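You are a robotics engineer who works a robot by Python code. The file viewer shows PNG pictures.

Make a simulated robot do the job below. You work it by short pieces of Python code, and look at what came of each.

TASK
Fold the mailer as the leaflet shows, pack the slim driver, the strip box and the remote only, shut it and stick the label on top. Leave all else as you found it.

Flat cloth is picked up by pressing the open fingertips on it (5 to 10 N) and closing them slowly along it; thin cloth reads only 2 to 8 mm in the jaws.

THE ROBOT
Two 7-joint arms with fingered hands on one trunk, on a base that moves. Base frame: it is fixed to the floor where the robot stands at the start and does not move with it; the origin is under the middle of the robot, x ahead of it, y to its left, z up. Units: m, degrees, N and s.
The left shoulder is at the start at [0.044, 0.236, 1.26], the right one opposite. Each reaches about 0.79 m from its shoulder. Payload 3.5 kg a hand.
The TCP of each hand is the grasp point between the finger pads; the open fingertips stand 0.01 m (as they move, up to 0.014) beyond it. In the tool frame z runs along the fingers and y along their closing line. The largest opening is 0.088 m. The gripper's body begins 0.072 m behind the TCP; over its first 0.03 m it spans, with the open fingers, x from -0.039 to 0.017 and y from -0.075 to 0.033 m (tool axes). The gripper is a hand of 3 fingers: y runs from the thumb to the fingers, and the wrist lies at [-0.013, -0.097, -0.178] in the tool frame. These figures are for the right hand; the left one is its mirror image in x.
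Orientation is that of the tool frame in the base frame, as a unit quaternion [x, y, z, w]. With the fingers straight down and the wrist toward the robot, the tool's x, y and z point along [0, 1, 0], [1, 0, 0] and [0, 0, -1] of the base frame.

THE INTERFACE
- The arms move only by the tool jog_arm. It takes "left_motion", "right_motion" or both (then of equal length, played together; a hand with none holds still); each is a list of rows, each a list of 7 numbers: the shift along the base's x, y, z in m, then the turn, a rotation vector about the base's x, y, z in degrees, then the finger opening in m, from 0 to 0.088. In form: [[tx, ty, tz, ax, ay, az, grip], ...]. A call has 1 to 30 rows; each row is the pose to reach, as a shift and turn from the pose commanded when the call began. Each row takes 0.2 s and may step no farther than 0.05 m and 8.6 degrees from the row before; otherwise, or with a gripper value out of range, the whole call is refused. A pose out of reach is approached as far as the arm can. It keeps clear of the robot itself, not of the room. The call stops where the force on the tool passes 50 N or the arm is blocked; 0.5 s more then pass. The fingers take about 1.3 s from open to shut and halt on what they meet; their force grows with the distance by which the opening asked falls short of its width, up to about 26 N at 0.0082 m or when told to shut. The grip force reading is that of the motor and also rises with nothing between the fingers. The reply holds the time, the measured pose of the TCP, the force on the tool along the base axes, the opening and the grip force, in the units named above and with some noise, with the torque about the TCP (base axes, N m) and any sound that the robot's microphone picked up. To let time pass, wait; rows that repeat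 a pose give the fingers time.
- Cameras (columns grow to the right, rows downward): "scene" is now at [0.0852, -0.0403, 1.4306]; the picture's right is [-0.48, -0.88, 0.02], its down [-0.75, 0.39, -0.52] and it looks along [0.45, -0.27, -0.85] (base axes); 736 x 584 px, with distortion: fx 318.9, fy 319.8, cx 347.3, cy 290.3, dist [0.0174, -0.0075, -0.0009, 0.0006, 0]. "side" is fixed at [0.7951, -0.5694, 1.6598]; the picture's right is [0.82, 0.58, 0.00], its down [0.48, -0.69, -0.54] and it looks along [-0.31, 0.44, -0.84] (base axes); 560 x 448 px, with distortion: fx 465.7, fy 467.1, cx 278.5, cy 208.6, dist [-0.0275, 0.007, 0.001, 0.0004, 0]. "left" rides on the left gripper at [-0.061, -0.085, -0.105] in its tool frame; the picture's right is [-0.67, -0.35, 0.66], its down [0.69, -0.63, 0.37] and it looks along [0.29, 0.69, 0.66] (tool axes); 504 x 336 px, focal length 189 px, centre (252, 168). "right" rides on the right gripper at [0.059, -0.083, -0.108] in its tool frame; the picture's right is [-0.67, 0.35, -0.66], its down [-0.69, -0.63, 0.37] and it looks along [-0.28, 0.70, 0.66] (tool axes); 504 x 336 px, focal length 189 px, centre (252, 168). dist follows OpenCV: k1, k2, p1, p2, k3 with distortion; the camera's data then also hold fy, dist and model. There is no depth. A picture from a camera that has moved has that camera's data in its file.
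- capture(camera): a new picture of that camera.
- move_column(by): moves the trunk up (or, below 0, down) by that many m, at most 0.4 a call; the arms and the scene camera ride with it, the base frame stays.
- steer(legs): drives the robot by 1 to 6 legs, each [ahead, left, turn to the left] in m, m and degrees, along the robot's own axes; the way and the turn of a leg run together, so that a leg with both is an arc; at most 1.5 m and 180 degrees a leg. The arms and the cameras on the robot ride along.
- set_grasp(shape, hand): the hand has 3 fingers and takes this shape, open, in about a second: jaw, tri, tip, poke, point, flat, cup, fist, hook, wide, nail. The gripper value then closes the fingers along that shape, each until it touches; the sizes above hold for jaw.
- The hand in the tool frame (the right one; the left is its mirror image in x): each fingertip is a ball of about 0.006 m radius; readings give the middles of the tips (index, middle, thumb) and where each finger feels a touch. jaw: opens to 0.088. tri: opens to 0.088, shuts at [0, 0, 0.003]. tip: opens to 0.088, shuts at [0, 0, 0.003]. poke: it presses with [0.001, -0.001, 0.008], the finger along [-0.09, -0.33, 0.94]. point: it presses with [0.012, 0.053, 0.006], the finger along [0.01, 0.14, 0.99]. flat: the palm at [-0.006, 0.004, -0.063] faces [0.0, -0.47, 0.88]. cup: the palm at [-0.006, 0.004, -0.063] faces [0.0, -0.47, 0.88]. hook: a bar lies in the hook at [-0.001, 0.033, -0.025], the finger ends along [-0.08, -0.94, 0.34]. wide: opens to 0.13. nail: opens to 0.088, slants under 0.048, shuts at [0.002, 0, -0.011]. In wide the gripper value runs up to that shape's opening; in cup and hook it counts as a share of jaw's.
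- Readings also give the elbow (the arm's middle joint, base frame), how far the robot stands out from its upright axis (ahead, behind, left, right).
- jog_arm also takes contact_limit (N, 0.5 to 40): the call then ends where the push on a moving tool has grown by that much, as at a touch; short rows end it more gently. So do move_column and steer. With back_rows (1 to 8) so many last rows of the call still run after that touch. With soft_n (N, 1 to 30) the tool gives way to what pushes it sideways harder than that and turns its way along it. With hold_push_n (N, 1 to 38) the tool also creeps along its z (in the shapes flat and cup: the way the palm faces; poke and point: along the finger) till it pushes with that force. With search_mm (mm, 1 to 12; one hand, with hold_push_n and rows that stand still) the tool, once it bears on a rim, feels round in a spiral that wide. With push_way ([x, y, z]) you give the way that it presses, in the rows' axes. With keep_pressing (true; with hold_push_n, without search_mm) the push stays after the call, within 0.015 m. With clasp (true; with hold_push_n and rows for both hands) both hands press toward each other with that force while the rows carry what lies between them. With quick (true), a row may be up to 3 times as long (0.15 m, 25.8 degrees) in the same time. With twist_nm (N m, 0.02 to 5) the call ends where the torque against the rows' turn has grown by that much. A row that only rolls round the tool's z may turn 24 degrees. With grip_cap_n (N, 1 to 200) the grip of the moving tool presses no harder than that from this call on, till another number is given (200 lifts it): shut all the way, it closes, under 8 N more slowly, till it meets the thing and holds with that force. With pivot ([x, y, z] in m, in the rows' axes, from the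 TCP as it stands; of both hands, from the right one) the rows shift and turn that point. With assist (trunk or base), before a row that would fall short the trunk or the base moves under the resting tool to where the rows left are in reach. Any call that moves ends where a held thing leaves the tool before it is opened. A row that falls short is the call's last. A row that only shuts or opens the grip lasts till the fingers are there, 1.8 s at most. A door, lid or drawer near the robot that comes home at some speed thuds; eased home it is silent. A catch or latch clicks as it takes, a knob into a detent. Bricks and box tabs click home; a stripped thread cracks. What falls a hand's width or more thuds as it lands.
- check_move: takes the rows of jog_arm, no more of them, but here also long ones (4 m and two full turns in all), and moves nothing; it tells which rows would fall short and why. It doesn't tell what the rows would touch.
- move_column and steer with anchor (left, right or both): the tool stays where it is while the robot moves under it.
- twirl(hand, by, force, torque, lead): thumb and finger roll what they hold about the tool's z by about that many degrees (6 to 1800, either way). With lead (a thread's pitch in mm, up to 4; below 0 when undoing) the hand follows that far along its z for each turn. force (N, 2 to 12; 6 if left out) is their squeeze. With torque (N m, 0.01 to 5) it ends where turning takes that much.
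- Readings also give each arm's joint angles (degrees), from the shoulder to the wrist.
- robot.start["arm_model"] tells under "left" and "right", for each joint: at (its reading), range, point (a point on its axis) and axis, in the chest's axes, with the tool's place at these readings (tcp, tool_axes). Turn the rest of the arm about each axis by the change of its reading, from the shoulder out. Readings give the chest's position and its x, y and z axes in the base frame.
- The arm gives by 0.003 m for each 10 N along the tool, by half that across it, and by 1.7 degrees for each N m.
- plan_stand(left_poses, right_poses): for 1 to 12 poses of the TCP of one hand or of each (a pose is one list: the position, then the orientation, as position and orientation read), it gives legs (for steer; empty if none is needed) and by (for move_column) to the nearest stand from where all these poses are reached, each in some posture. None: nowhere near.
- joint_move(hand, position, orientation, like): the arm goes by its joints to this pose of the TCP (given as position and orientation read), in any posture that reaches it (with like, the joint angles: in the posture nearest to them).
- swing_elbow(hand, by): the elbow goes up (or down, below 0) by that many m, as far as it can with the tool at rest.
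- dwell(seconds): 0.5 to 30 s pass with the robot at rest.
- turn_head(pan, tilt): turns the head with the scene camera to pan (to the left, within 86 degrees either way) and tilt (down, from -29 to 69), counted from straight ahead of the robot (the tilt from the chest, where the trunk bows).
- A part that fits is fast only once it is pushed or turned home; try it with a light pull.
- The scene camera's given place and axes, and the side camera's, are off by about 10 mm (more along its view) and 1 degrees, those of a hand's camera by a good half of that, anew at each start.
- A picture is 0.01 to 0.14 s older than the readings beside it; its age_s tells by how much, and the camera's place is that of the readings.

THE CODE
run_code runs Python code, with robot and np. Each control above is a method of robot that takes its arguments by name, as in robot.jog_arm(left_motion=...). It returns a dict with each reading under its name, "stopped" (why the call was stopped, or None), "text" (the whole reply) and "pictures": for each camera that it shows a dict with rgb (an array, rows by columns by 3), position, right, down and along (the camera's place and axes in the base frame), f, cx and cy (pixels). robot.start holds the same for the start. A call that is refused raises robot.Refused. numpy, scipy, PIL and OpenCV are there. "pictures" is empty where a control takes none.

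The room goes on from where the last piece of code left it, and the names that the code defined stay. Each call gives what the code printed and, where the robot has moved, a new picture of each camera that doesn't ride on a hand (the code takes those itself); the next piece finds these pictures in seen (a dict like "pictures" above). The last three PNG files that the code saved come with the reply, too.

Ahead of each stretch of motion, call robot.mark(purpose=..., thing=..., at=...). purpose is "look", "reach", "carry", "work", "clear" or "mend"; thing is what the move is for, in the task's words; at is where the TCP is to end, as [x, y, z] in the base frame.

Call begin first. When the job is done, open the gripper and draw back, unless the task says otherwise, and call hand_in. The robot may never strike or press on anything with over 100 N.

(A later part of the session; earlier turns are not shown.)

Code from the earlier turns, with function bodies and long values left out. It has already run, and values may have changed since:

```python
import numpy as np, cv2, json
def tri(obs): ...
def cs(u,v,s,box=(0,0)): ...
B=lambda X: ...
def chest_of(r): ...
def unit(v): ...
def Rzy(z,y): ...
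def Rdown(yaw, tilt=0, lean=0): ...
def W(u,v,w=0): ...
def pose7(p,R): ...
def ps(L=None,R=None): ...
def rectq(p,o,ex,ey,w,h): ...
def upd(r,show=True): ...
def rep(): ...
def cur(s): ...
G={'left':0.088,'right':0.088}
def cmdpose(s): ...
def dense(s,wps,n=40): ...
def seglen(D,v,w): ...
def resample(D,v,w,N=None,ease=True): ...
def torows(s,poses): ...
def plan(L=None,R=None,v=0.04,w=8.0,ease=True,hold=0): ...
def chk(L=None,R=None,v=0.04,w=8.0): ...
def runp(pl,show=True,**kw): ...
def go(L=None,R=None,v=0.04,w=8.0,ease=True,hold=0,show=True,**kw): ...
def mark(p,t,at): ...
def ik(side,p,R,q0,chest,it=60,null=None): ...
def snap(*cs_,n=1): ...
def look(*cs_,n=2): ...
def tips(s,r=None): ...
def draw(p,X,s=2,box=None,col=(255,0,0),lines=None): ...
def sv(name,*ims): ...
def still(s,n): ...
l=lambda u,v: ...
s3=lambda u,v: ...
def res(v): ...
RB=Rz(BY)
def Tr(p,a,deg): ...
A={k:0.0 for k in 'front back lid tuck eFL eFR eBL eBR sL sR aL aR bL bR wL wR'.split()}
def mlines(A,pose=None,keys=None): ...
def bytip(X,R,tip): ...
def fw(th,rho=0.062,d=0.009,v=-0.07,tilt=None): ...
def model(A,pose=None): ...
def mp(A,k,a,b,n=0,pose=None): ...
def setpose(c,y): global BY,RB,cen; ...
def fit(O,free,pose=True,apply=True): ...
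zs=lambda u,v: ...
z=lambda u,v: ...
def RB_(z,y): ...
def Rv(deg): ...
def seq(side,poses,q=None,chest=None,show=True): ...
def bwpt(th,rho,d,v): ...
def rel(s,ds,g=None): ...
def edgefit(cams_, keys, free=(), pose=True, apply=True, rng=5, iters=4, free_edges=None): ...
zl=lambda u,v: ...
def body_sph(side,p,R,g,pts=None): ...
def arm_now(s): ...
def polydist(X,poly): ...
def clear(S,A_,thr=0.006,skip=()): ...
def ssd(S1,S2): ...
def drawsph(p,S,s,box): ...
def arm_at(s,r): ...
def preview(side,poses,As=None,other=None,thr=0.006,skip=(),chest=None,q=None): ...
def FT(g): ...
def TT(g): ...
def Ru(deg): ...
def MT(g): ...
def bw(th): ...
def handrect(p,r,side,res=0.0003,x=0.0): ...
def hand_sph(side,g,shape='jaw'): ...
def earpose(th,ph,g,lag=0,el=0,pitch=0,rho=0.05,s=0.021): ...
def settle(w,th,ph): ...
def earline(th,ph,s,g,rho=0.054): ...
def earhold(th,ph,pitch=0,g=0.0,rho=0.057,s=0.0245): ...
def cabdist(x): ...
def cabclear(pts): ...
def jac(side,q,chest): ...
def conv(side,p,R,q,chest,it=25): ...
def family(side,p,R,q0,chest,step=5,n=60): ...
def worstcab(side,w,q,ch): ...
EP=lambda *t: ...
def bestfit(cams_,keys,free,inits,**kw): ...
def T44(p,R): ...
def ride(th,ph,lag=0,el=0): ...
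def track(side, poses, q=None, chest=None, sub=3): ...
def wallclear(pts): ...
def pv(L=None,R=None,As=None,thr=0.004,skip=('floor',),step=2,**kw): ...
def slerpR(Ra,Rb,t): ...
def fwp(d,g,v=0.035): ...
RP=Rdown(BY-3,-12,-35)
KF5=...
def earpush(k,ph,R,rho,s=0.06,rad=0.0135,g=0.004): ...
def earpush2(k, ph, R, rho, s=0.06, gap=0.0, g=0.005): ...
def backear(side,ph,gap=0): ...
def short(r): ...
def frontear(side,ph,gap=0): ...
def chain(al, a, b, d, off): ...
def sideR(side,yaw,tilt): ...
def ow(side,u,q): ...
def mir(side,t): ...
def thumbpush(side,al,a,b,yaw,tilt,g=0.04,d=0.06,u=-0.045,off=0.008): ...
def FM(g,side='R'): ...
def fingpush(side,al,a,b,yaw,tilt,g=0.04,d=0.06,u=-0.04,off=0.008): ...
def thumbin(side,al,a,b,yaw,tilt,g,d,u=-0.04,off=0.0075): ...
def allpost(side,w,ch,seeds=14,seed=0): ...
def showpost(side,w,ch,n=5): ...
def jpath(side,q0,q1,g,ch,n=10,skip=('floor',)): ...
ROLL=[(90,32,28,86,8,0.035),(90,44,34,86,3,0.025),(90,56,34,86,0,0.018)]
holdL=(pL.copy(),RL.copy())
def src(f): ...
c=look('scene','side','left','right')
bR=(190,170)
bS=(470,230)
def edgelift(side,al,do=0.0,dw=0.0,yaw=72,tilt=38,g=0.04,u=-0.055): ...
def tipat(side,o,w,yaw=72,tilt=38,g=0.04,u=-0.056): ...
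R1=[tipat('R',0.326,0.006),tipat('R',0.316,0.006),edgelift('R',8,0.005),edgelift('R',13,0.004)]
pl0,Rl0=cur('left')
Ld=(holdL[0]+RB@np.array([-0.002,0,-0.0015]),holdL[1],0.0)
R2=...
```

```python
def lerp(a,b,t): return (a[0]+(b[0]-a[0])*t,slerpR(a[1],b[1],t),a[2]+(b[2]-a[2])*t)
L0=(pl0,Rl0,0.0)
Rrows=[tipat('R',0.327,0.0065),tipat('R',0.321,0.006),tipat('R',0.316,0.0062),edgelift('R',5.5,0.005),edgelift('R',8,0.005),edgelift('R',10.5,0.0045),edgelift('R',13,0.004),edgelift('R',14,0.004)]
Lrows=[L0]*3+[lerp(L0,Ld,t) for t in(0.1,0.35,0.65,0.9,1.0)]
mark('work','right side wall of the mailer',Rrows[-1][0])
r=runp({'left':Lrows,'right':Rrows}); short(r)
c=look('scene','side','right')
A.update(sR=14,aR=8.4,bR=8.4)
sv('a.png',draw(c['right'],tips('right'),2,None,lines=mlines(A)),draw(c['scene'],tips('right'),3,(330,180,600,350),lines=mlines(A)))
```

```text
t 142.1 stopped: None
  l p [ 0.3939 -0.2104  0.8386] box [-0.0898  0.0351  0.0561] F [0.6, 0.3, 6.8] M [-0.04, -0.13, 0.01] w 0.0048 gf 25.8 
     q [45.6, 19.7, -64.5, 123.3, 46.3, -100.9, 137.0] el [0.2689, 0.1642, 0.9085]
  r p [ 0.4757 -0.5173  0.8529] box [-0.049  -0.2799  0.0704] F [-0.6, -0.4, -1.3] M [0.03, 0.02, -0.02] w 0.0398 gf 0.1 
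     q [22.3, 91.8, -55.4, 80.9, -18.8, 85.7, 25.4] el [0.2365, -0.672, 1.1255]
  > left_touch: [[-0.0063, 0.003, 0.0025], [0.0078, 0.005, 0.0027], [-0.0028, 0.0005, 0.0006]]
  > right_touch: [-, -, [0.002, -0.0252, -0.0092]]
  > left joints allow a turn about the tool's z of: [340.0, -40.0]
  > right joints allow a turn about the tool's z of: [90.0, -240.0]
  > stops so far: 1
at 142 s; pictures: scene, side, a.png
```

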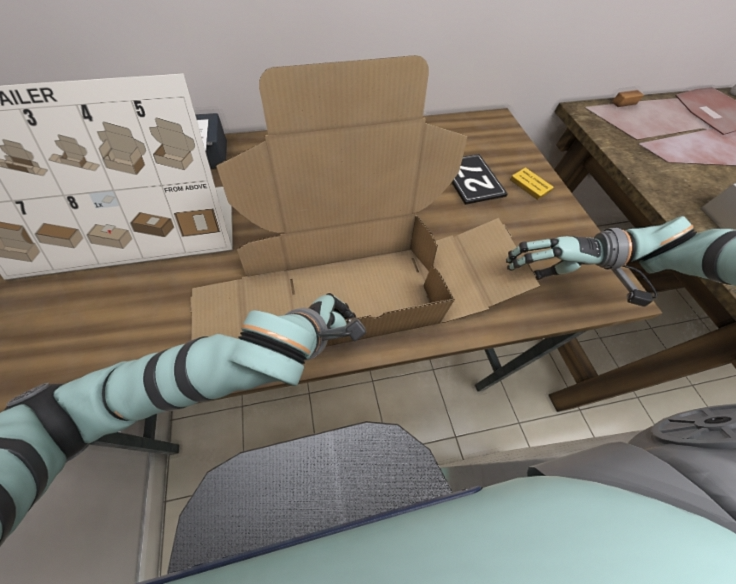

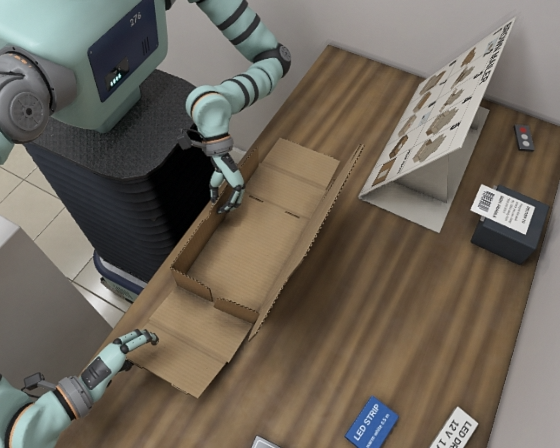

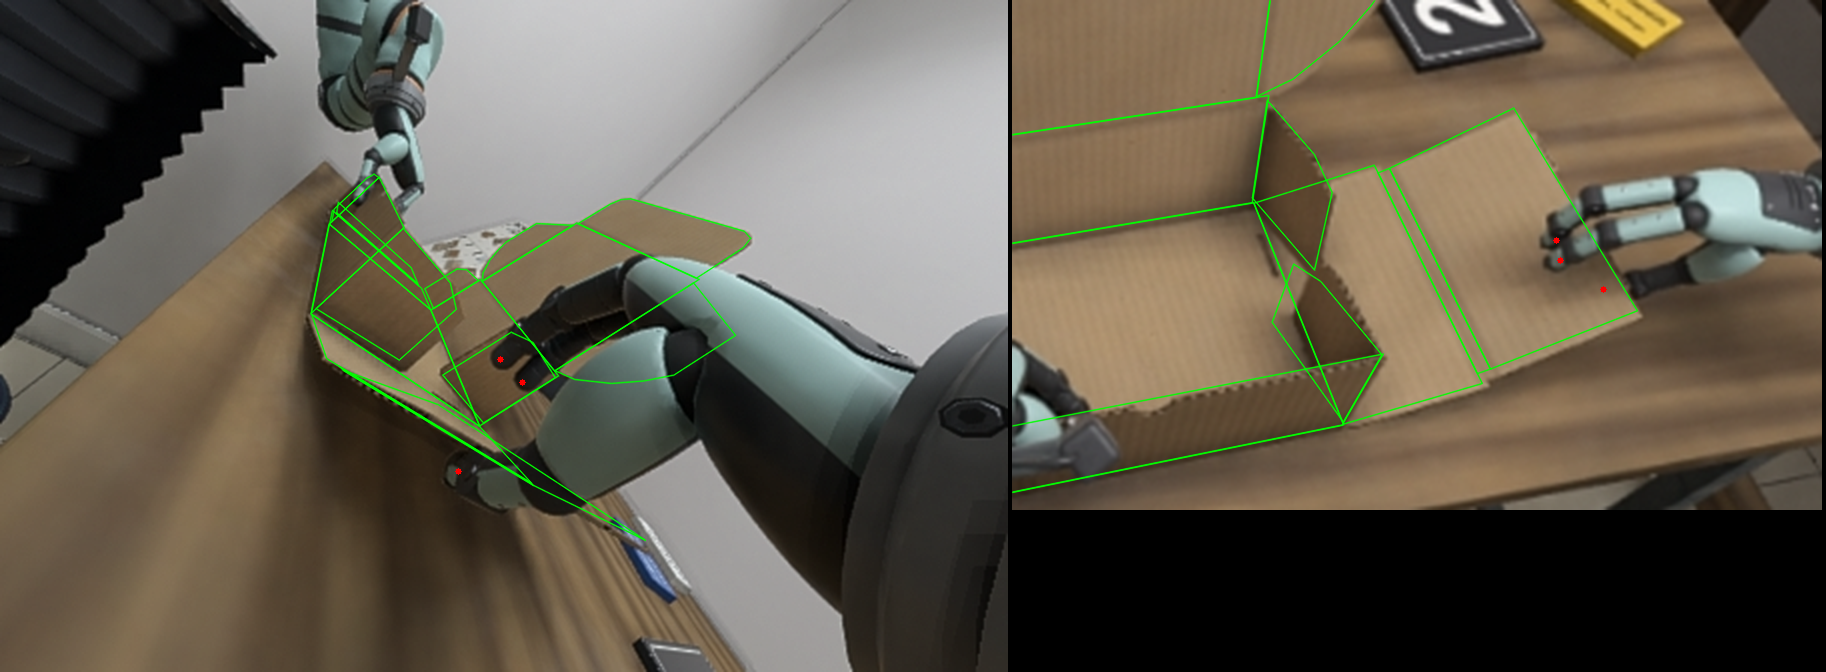

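```python
A['eFR']=90;A['front']=89
KF6={**KF5,'eBR':[1,2,3],'sR':[0,2]}
edgefit([c['scene'],c['side']],KF6,free=('front','back','eFR','eBR','sR','bR'),rng=3)
R2=[edgelift('R',18,0.002),thumbpush('R',26,15,15,74,36,d=0.072,u=-0.053),thumbpush('R',36,18,17,75,34,d=0.069,u=-0.05),thumbpush('R',47,19,17,77,30,d=0.066,u=-0.048),thumbpush('R',60,19,17,80,25,d=0.063),thumbpush('R',75,19,17,84,19),thumbpush('R',89,20,18,86,13)]
R3=[thumbpush('R',*t) for t in ROLL]
_=pv(R=R2+R3,skip=('floor','sR','aR','bR'),v=0.03)
```

```text
edgefit cen [ 0.4849 -0.2342  0.7825] yaw 7.48 {'front': 93.3, 'back': 76.2, 'eFR': 93.9, 'eBR': 80.3, 'sR': 17.0, 'bR': -0.7} n 441 med 0.34
1 | r [ 23  97 -54  90 -16  80  29] el[ 0.23 -0.67  1.15]  cab 0.121 {} 
3 | r [ 27 103 -52 102 -15  70  39] el[ 0.23 -0.67  1.18]  cab 0.143 {} 
5 | r [ 34 103 -50 112 -25  58  59] el[ 0.24 -0.67  1.19]  cab 0.146 {} 
7 | r [ 46  97 -52 119 -46  52  85] el[ 0.26 -0.66  1.18]  cab 0.144 {} 
9 | r [ 57  88 -60 125 -71  49 112] el[ 0.3  -0.64  1.15]  cab 0.140 {} 
11 | r [ 63  82 -68 125 -89  51 127] el[ 0.33 -0.63  1.14]  cab 0.138 {}
at 142 s; pictures: none, as the robot has not moved
```

```python
R2=[edgelift('R',18,0.002),thumbpush('R',26,15,15,74,36,d=0.072,u=-0.053),thumbpush('R',36,18,17,75,34,d=0.069,u=-0.05),thumbpush('R',47,19,17,77,30,d=0.066,u=-0.048),thumbpush('R',60,19,17,80,25,d=0.063),thumbpush('R',75,19,17,84,19),thumbpush('R',89,20,18,86,13)]
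R3=[thumbpush('R',*t) for t in ROLL]
mark('work','right side wall and roll flap of the mailer',R3[-1][0])
r=go(R=R2+R3,v=0.025); short(r)
c=look('scene','side','right','left')
A.update(sR=90,aR=56,bR=34,eBR=90,eFR=92)
sv('a.png',draw(c['right'],tips('right'),2,None,lines=mlines(A)),draw(c['scene'],tips('right'),4,(330,160,540,350),lines=mlines(A)))
sv('b.png',draw(c['left'],tips('right'),2,None),draw(c['side'],tips('right'),4,(120,200,300,370)))
```

```text
t 145.4 stopped: None
  l p [ 0.3937 -0.2103  0.8385] box [-0.0874  0.0355  0.056 ] F [2.0, -0.1, 5.1] M [-0.03, -0.1, 0.0] w 0.0048 gf 26.3 
     q [45.6, 19.6, -64.5, 123.2, 46.2, -101.0, 137.1] el [0.267, 0.1638, 0.9058]
  r p [ 0.4472 -0.2878  0.8856] box [-0.0444 -0.0483  0.1031] F [0.1, -0.9, 2.1] M [-0.02, 0.0, 0.01] w 0.0275 gf 10.7 
     q [62.0, 82.1, -65.9, 125.7, -89.5, 52.0, 127.7] el [0.3274, -0.626, 1.14]
  > left_touch: [[-0.0062, 0.0034, 0.0024], [0.0078, 0.0051, 0.0027], [-0.0022, 0.0001, 0.0003]]
  > right_touch: [-, -, [0.0041, -0.0144, 0.0074]]
  > right joints allow a turn about the tool's z of: [20.0, -250.0]
  > stops so far: 1
at 146 s; pictures: scene, side, a.png, b.png
```

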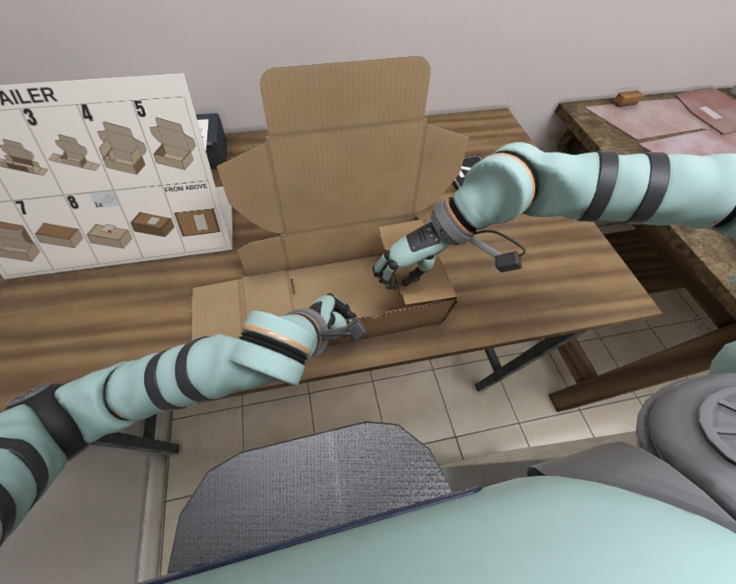

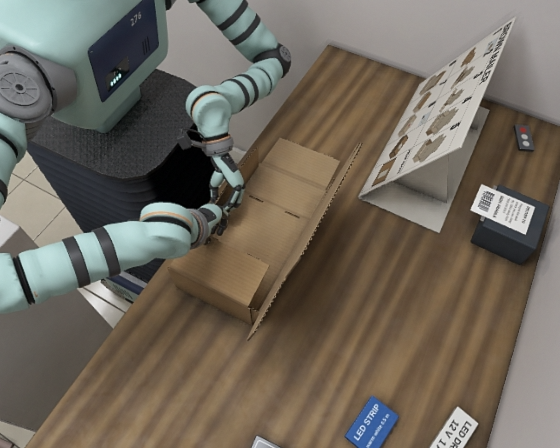

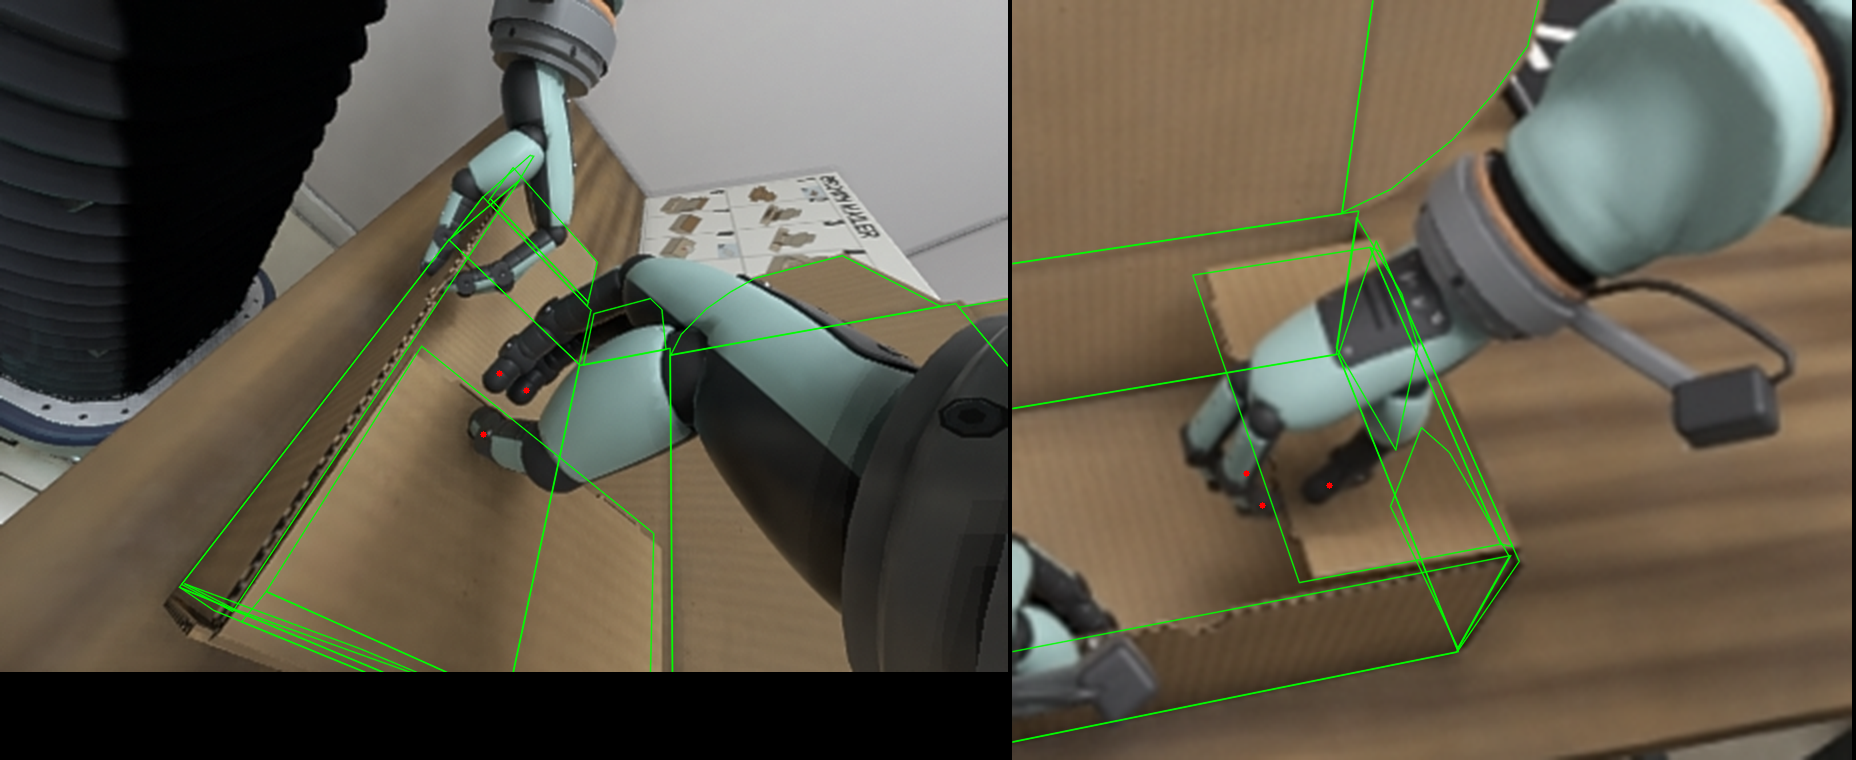

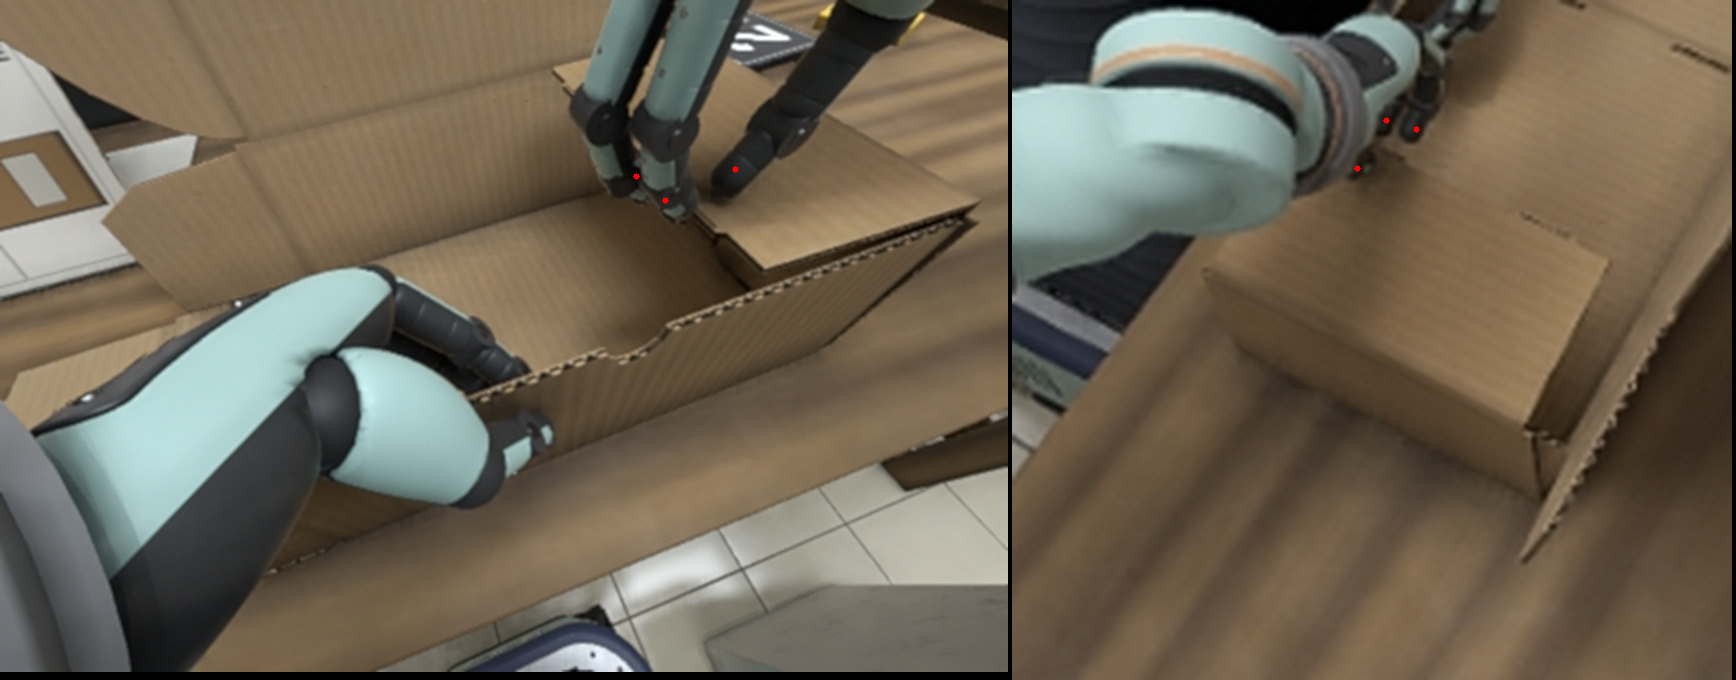

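```python
KF7={'bL':[0,1,2],'bR':[0,1,2],'tuck':[0,1,2,3,4,5,6],'wL':[1,2,3,4,5],'wR':[1,2,3,4,5],'eBL':[1,2,3],'front':[1],'sR':[0,2]}
edgefit([c['scene'],c['side'],c['left'],c['right']],KF7,free=('front','back','sR','aR','bR'),rng=4)
sv('a.png',draw(c['left'],tips('right'),5,(260,10,504,190),lines=mlines(A,keys=('eFR','bR','front','floor','eBR'))))
sv('b.png',draw(c['left'],None,5,(260,10,504,190)))
print(B(tips('right')))
```

```text
edgefit cen [ 0.4832 -0.2335  0.7825] yaw 7.29 {'front': 93.9, 'back': 76.5, 'sR': 87.5, 'aR': 42.5, 'bR': 50.9} n 528 med 0.47
[[-0.0468 -0.0337  0.1011]
 [-0.0313 -0.0315  0.1015]
 [-0.0444 -0.0625  0.1029]]
at 146 s; pictures: a.png, b.png
```

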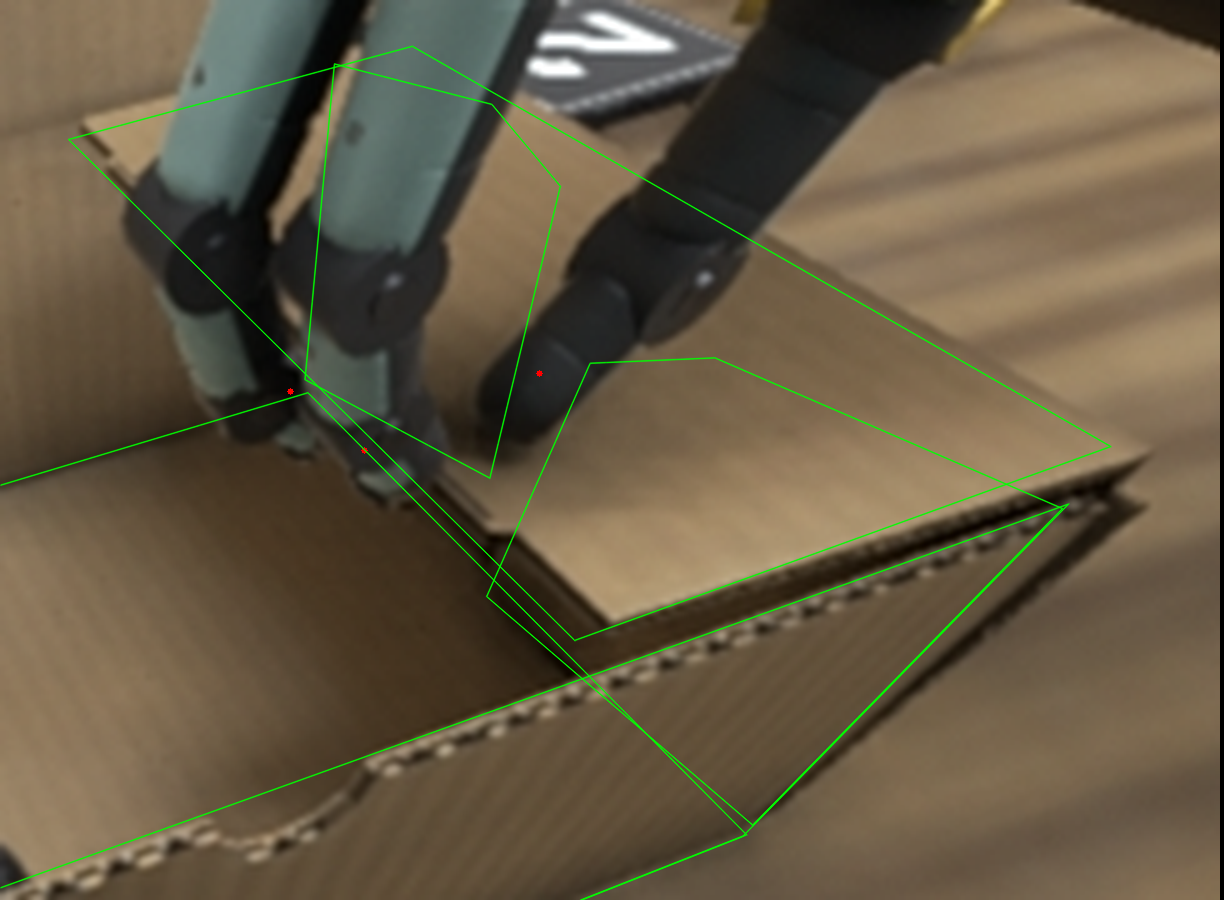

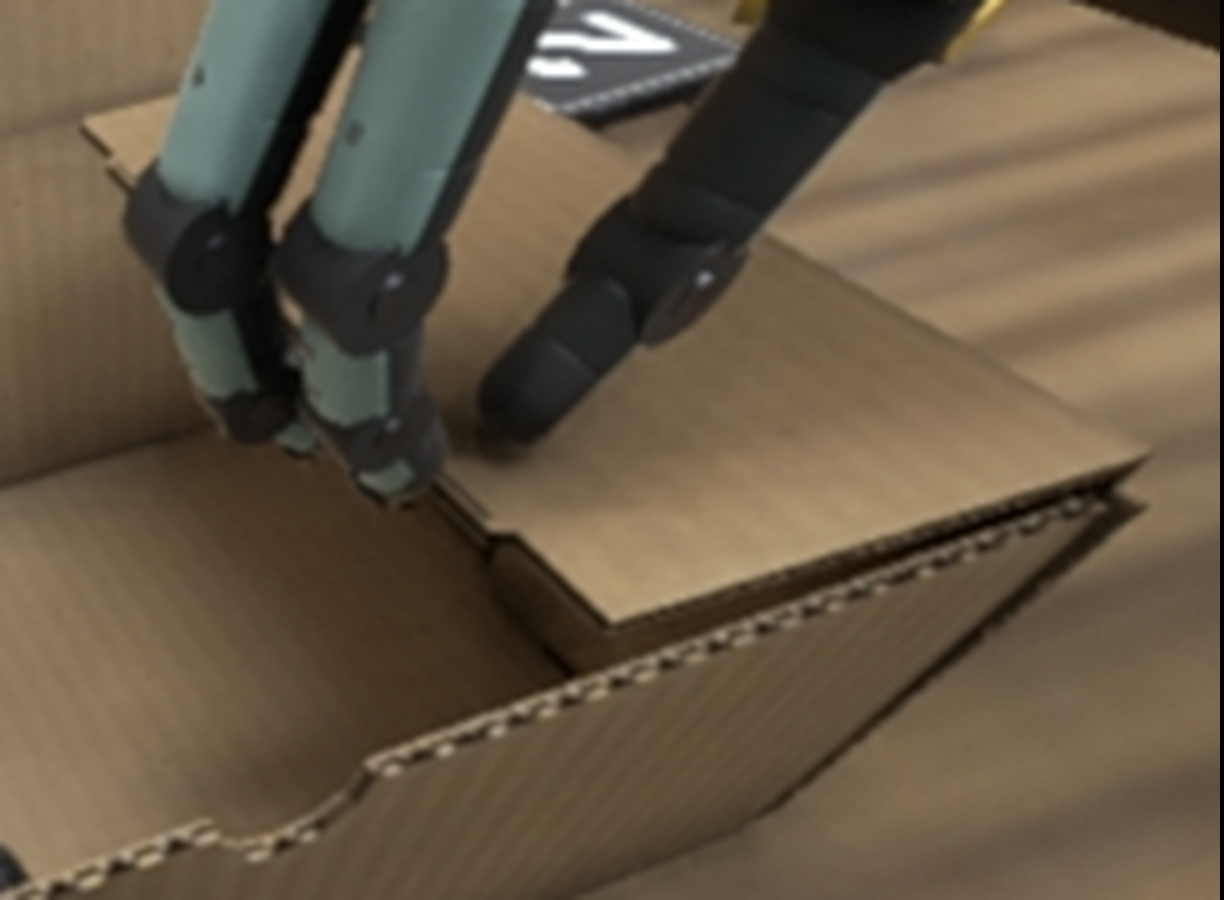

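```python
def thumbat(side,o,w,tilt,g,u=-0.044,yaw=86):
    R=sideR(side,yaw,tilt); return (bytip(ow(side,u,(o,w)),R,TT(g)),R,g)
def fingat(side,o,w,tilt,g,u=-0.038,yaw=86):
    R=sideR(side,yaw,tilt); return (bytip(ow(side,u,(o,w)),R,FM(g,side)),R,g)
R4=[thumbat('R',0.075,0.1025,7,0.013),thumbat('R',0.09,0.101,11,0.011),thumbat('R',0.110,0.099,11,0.011)]
_=pv(R=R4,skip=('floor','sR','aR','bR'),v=0.015,step=1)
mark('work','right roll flap of the mailer',R4[-1][0])
r=go(R=R4,v=0.015); short(r)
c=look('scene','side','right','left')
print(B(tips('right')))
sv('b.png',draw(c['left'],tips('right'),4,(260,10,504,190)),draw(c['side'],tips('right'),4,(120,200,300,370)))
```

```text
0 | r [ 58  84 -64 125 -82  49 121] el[ 0.32 -0.63  1.14]  cab 0.135 {} 
1 | r [ 53  87 -61 123 -72  47 109] el[ 0.3  -0.64  1.14]  cab 0.134 {} 
2 | r [ 49  89 -58 121 -65  47 101] el[ 0.29 -0.65  1.14]  cab 0.133 {} 
3 | r [ 47  90 -58 120 -62  48  97] el[ 0.28 -0.65  1.14]  cab 0.134 {} 
4 | r [ 47  91 -57 120 -61  49  95] el[ 0.28 -0.65  1.15]  cab 0.134 {} 
t 147.1 stopped: None
  l p [ 0.3938 -0.2103  0.8385] box [-0.0857  0.0344  0.056 ] F [0.5, -2.6, 4.3] M [-0.01, -0.13, 0.02] w 0.0047 gf 25.8 
     q [45.6, 19.5, -64.6, 123.1, 45.9, -100.7, 136.9] el [0.2696, 0.1618, 0.9057]
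  r p [ 0.4529 -0.3366  0.8879] box [-0.0431 -0.0984  0.1054] F [-0.3, 7.0, 6.8] M [0.17, 0.02, 0.06] w 0.0133 gf 5.9 
     q [46.6, 90.9, -56.6, 120.1, -61.1, 48.3, 95.3] el [0.2775, -0.6579, 1.1471]
  > left_touch: [[-0.0056, 0.0027, 0.0026], [0.0084, 0.0053, 0.003], [-0.0024, -0.0002, -0.0006]]
  > right_touch: [[0.0035, 0.013, 0.0105], [-0.011, 0.014, 0.0094], [0.0046, -0.0046, 0.0074]]
  > right joints allow a turn about the tool's z of: [20.0, -220.0]
  > stops so far: 1
[[-0.0473 -0.084   0.1037]
 [-0.0326 -0.0827  0.1046]
 [-0.0441 -0.1022  0.1053]]
at 147 s; pictures: scene, side, b.png
```

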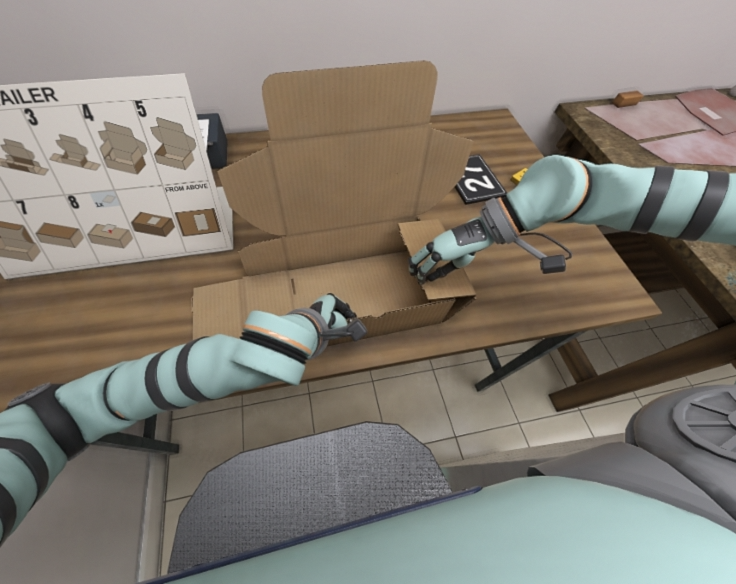

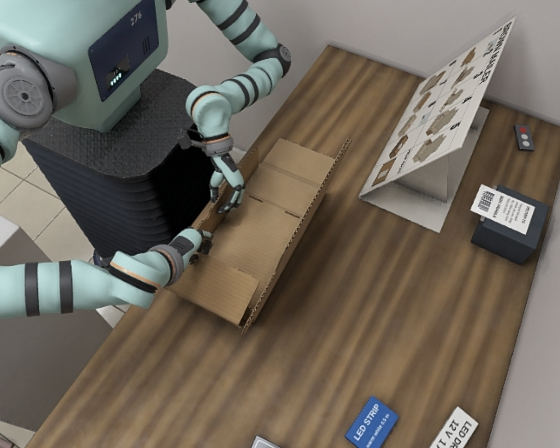

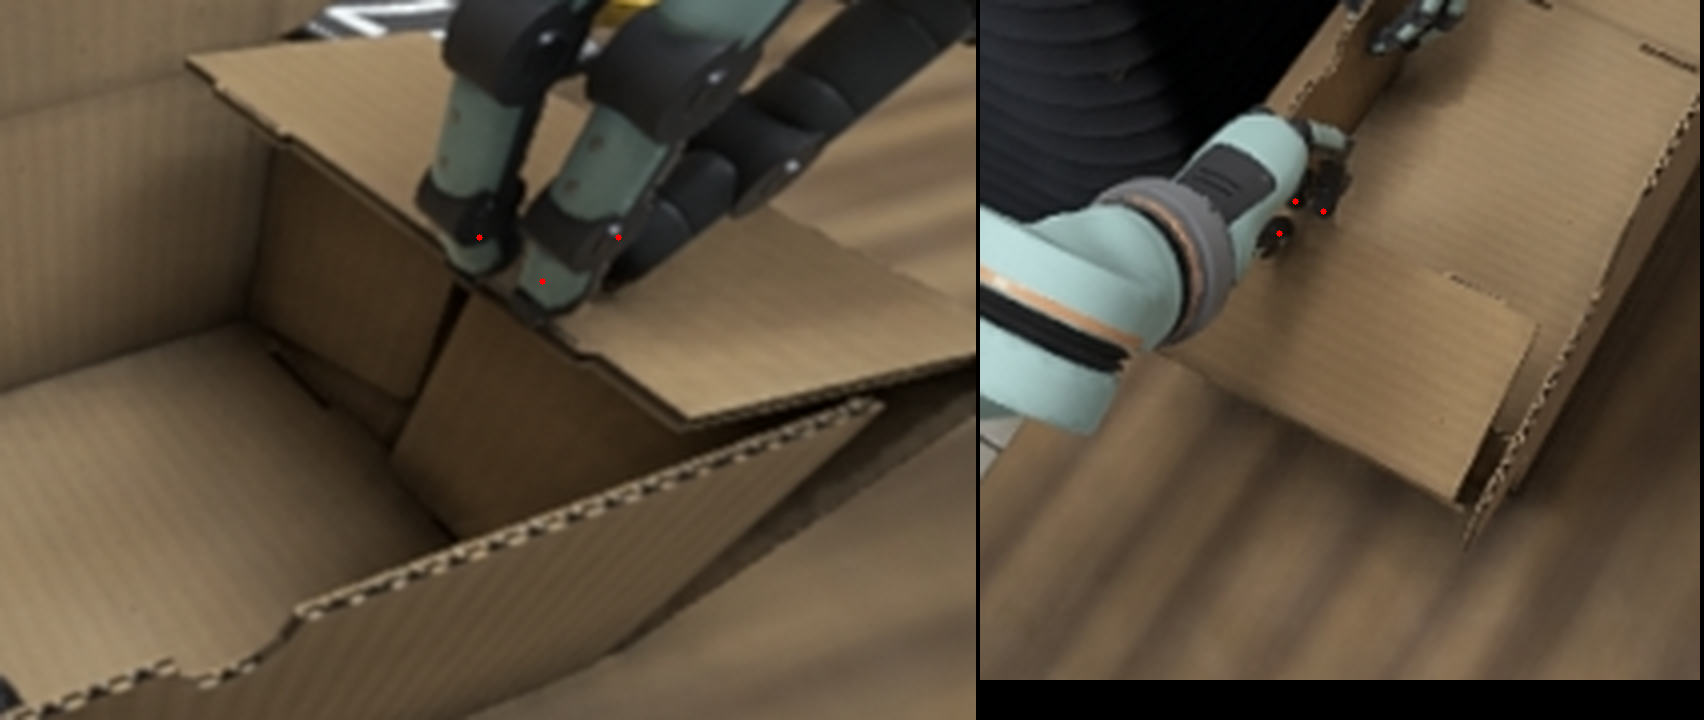

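```python
bestfit([c['scene'],c['side'],c['left'],c['right']],KF7,('front','back','sR','aR','bR'),[dict(back=b,sR=s,aR=(180-s)/2-1,bR=(180-s)/2-1) for b in(82,85,88) for s in(62,68,74)],rng=4)
print(A)
print(B(mp(A,'bR',-0.04,-0.3125)),B(mp(A,'bR',-0.04,-0.227)))
p,R=cur('right'); print(B(p+np.array([[0.0035, 0.013, 0.0105], [-0.011, 0.014, 0.0094], [0.0046, -0.0046, 0.0074]])@R.T))
sv('a.png',draw(c['right'],tips('right'),2,None,lines=mlines(A)),draw(c['scene'],tips('right'),4,(330,160,540,350),lines=mlines(A)))
sv('b.png',draw(c['right'],None,4,(150,120,350,300)),draw(c['left'],tips('right'),4,(260,10,504,190),lines=mlines(A,keys=('eFR','bR','front','floor','eBR'))))
```

```text
edgefit cen [ 0.4835 -0.234   0.7825] yaw 7.13 {'front': 94.0, 'back': 80.4, 'sR': 65.5, 'aR': 29.0, 'bR': 79.2} n 535 med 0.52
{'front': np.float64(93.960638201178), 'back': np.float64(80.38291497934544), 'lid': 0, 'tuck': 0.0, 'eFL': 0.0, 'eFR': 92, 'eBL': 0.0, 'eBR': 90, 'sL': 0.0, 'sR': np.float64(65.51294945489971), 'aL': 0.0, 'aR': np.float64(29.006092972839554), 'bL': 0.0, 'bR': np.float64(79.22310716878287), 'wL': 0.0, 'wR': 0.0}
[-0.04   -0.0824  0.0965] [-0.04   -0.1674  0.0871]
[[-0.0455 -0.083   0.0976]
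 [-0.031  -0.0832  0.0989]
 [-0.0479 -0.1008  0.0972]]
at 147 s; pictures: a.png, b.png
```

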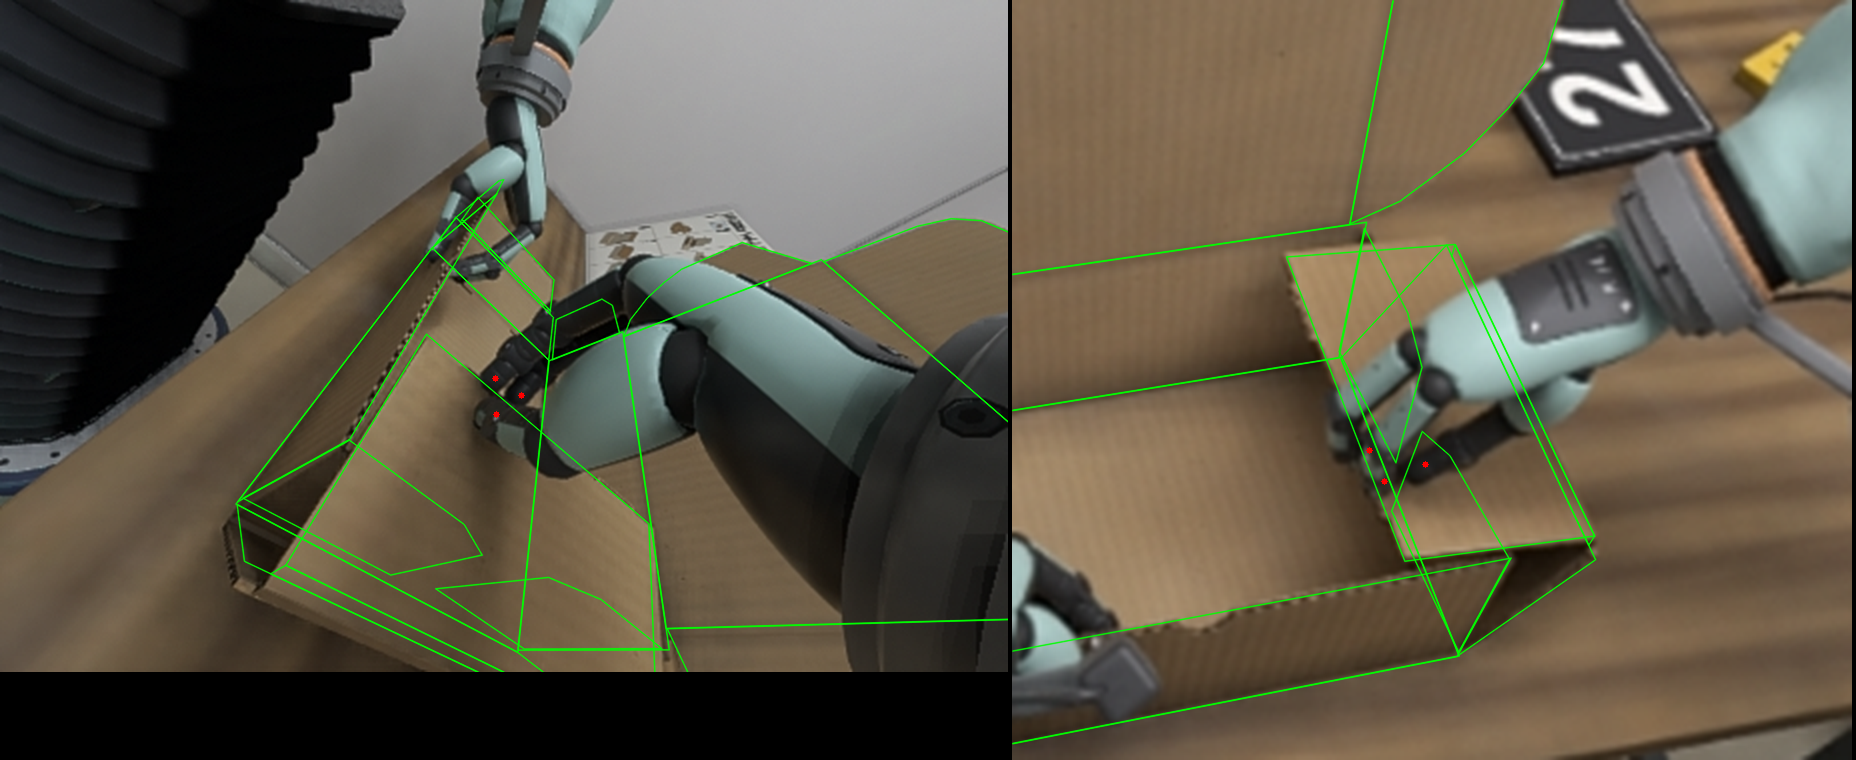

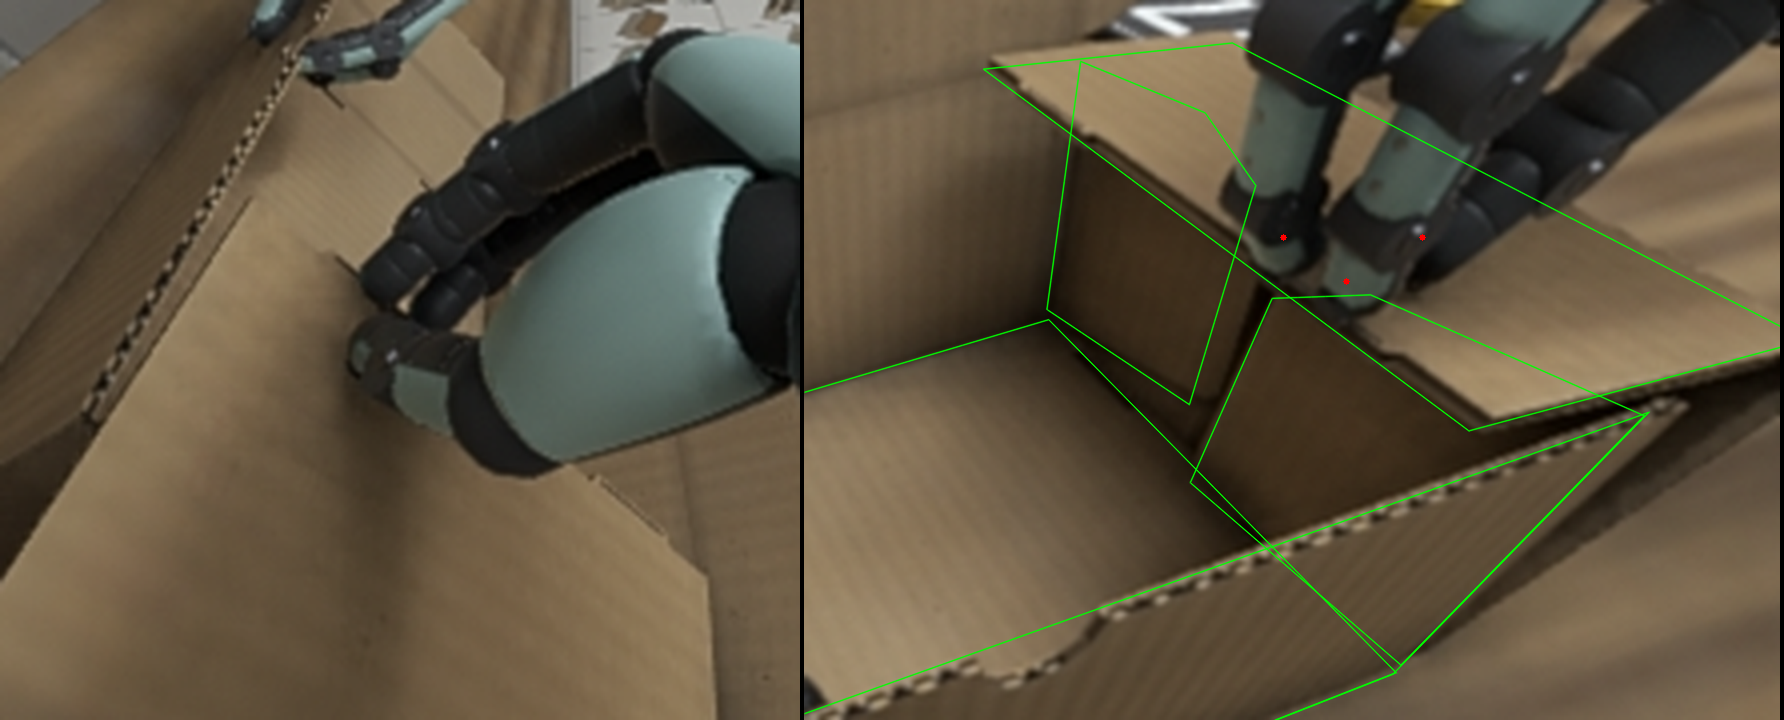

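```python
R5_=[thumbat('R',0.113,0.1003,10,0.011,u=-0.034),thumbat('R',0.123,0.1,9,0.011,u=-0.019)]
mark('work','right roll flap of the mailer',R5_[-1][0])
r=go(R=R5_,v=0.01); short(r)
c=look('scene','side','right','left')
print(B(tips('right')))
bestfit([c['scene'],c['side'],c['left'],c['right']],KF7,('front','back','sR','aR','bR'),[dict(back=b,sR=s,aR=(180-s)/2-1,bR=(180-s)/2-1) for b in(80,84) for s in(60,66,72)],rng=4)
print(B(mp(A,'bR',-0.04,-0.3125)),B(mp(A,'bR',-0.04,-0.227)))
sv('b.png',draw(c['left'],tips('right'),4,(260,10,504,190)),draw(c['right'],None,4,(150,120,350,300)))
```

```text
t 148.4 stopped: stopped in row 4 (right hand): the held thing left the tool; the commanded pose is now the measured one
  l p [ 0.3941 -0.2107  0.8388] box [-0.0858  0.0342  0.0563] F [0.0, -1.3, 2.5] M [-0.04, -0.08, -0.05] w 0.0047 gf 26.4 
     q [45.7, 19.6, -64.5, 123.2, 46.2, -101.0, 137.0] el [0.2677, 0.1652, 0.9054]
  r p [ 0.4714 -0.3426  0.8881] box [-0.0255 -0.1062  0.1056] F [-0.1, 0.0, 3.0] M [-0.05, 0.0, 0.02] w 0.0111 gf 0.0 
     q [49.3, 88.9, -57.2, 115.8, -63.3, 53.0, 95.0] el [0.29, -0.6491, 1.1406]
  > left_touch: [[-0.005, 0.0032, 0.0029], [0.0088, 0.0045, 0.0023], [-0.0019, 0.0007, -0.0003]]
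  > right_touch: [-, -, [0.0016, -0.0127, 0.0097]]
  > right joints allow a turn about the tool's z of: [30.0, -240.0]
  > stops so far: 1
  > stopped in row 4 (right hand): the held thing left the tool; the commanded pose is now the measured one
!! stopped in row 4 (right hand): the held thing left the tool; the commanded pose is now the measured one []
[[-0.0298 -0.0931  0.1052]
 [-0.0151 -0.0951  0.1048]
 [-0.0254 -0.1154  0.1018]]
edgefit cen [ 0.4842 -0.2342  0.7825] yaw 7.45 {'front': 93.3, 'back': 82.6, 'sR': 56.5, 'aR': 68.6, 'bR': 49.1} n 521 med 0.47
[-0.04   -0.0904  0.0877] [-0.04   -0.1755  0.0791]
at 148 s; pictures: scene, side, b.png
```

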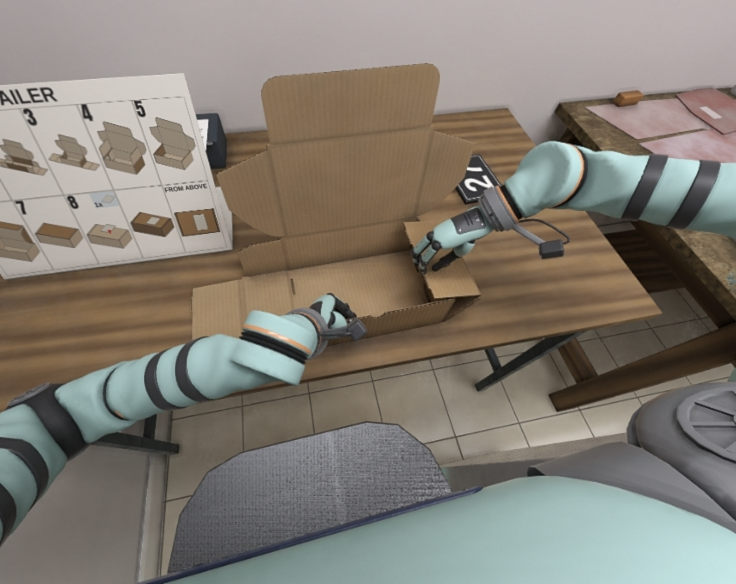

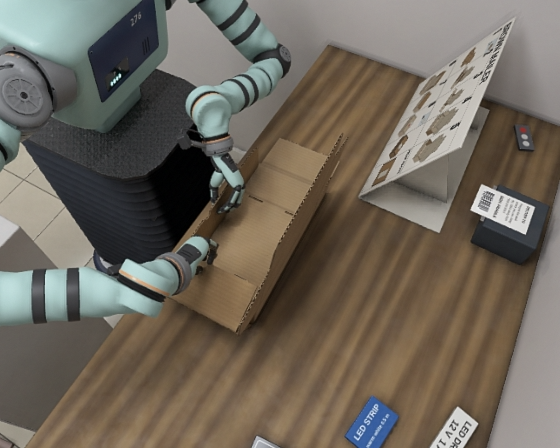

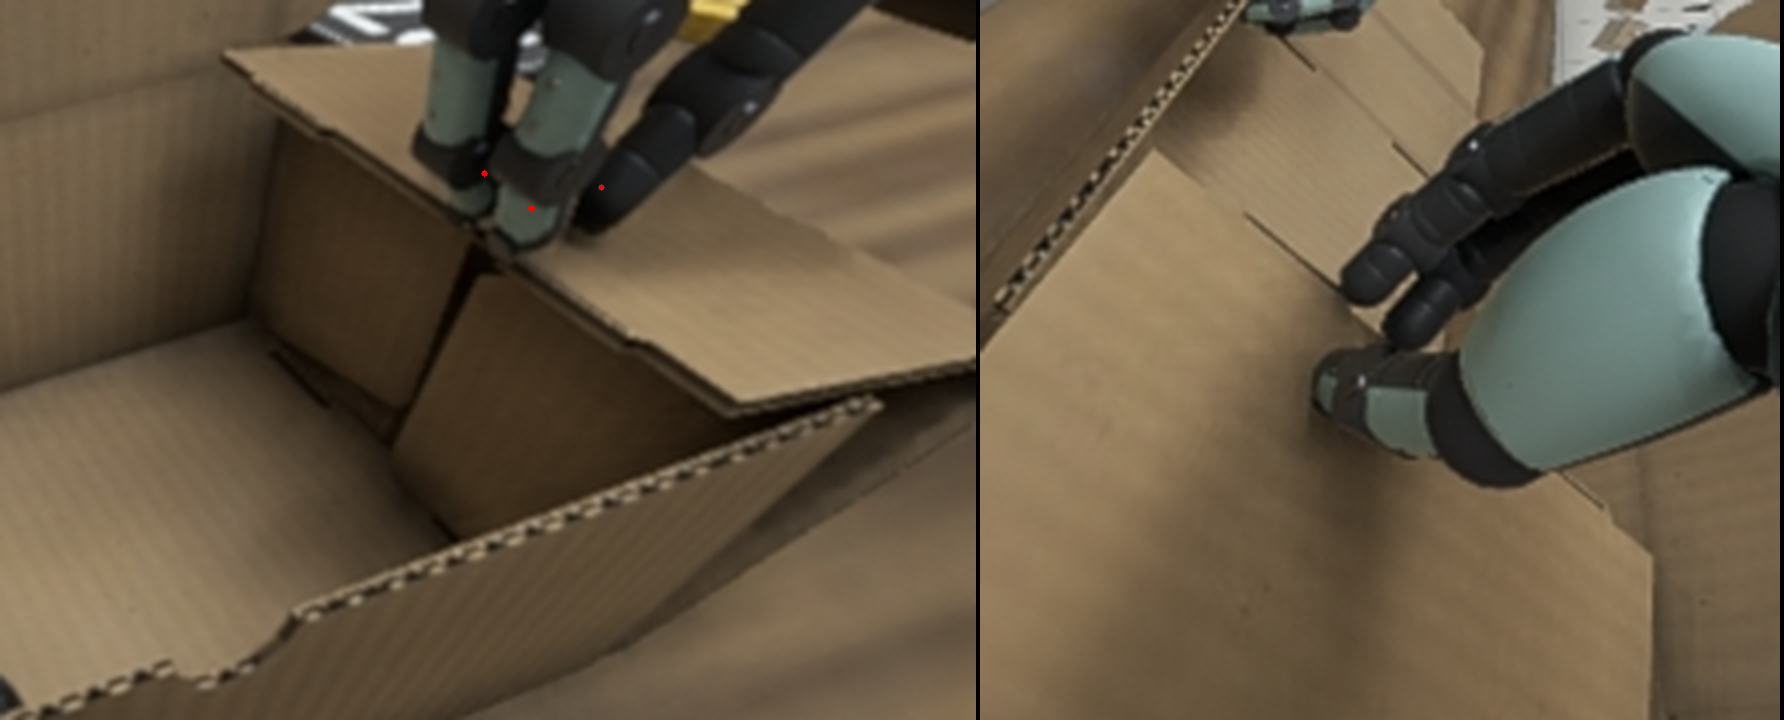

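```python
sv('a.png',draw(c['scene'],tips('right'),8,(390,205,500,310)),draw(c['side'],tips('right'),8,(170,240,270,340)))
for a,b in[((735,405),(1158-980,150)),((222,52),(1652-980,556))]:
    X,e=tri([(c['left'],cs(*a,4,(260,10))),(c['right'],cs(*b,4,(150,120)))]); print(B(X),e)
```

```text
[-0.0799 -0.0944  0.0958] [0.0004, 0.0004]
[ 0.0816 -0.0955  0.0965] [0.0005, 0.0005]
at 148 s; pictures: a.png
```

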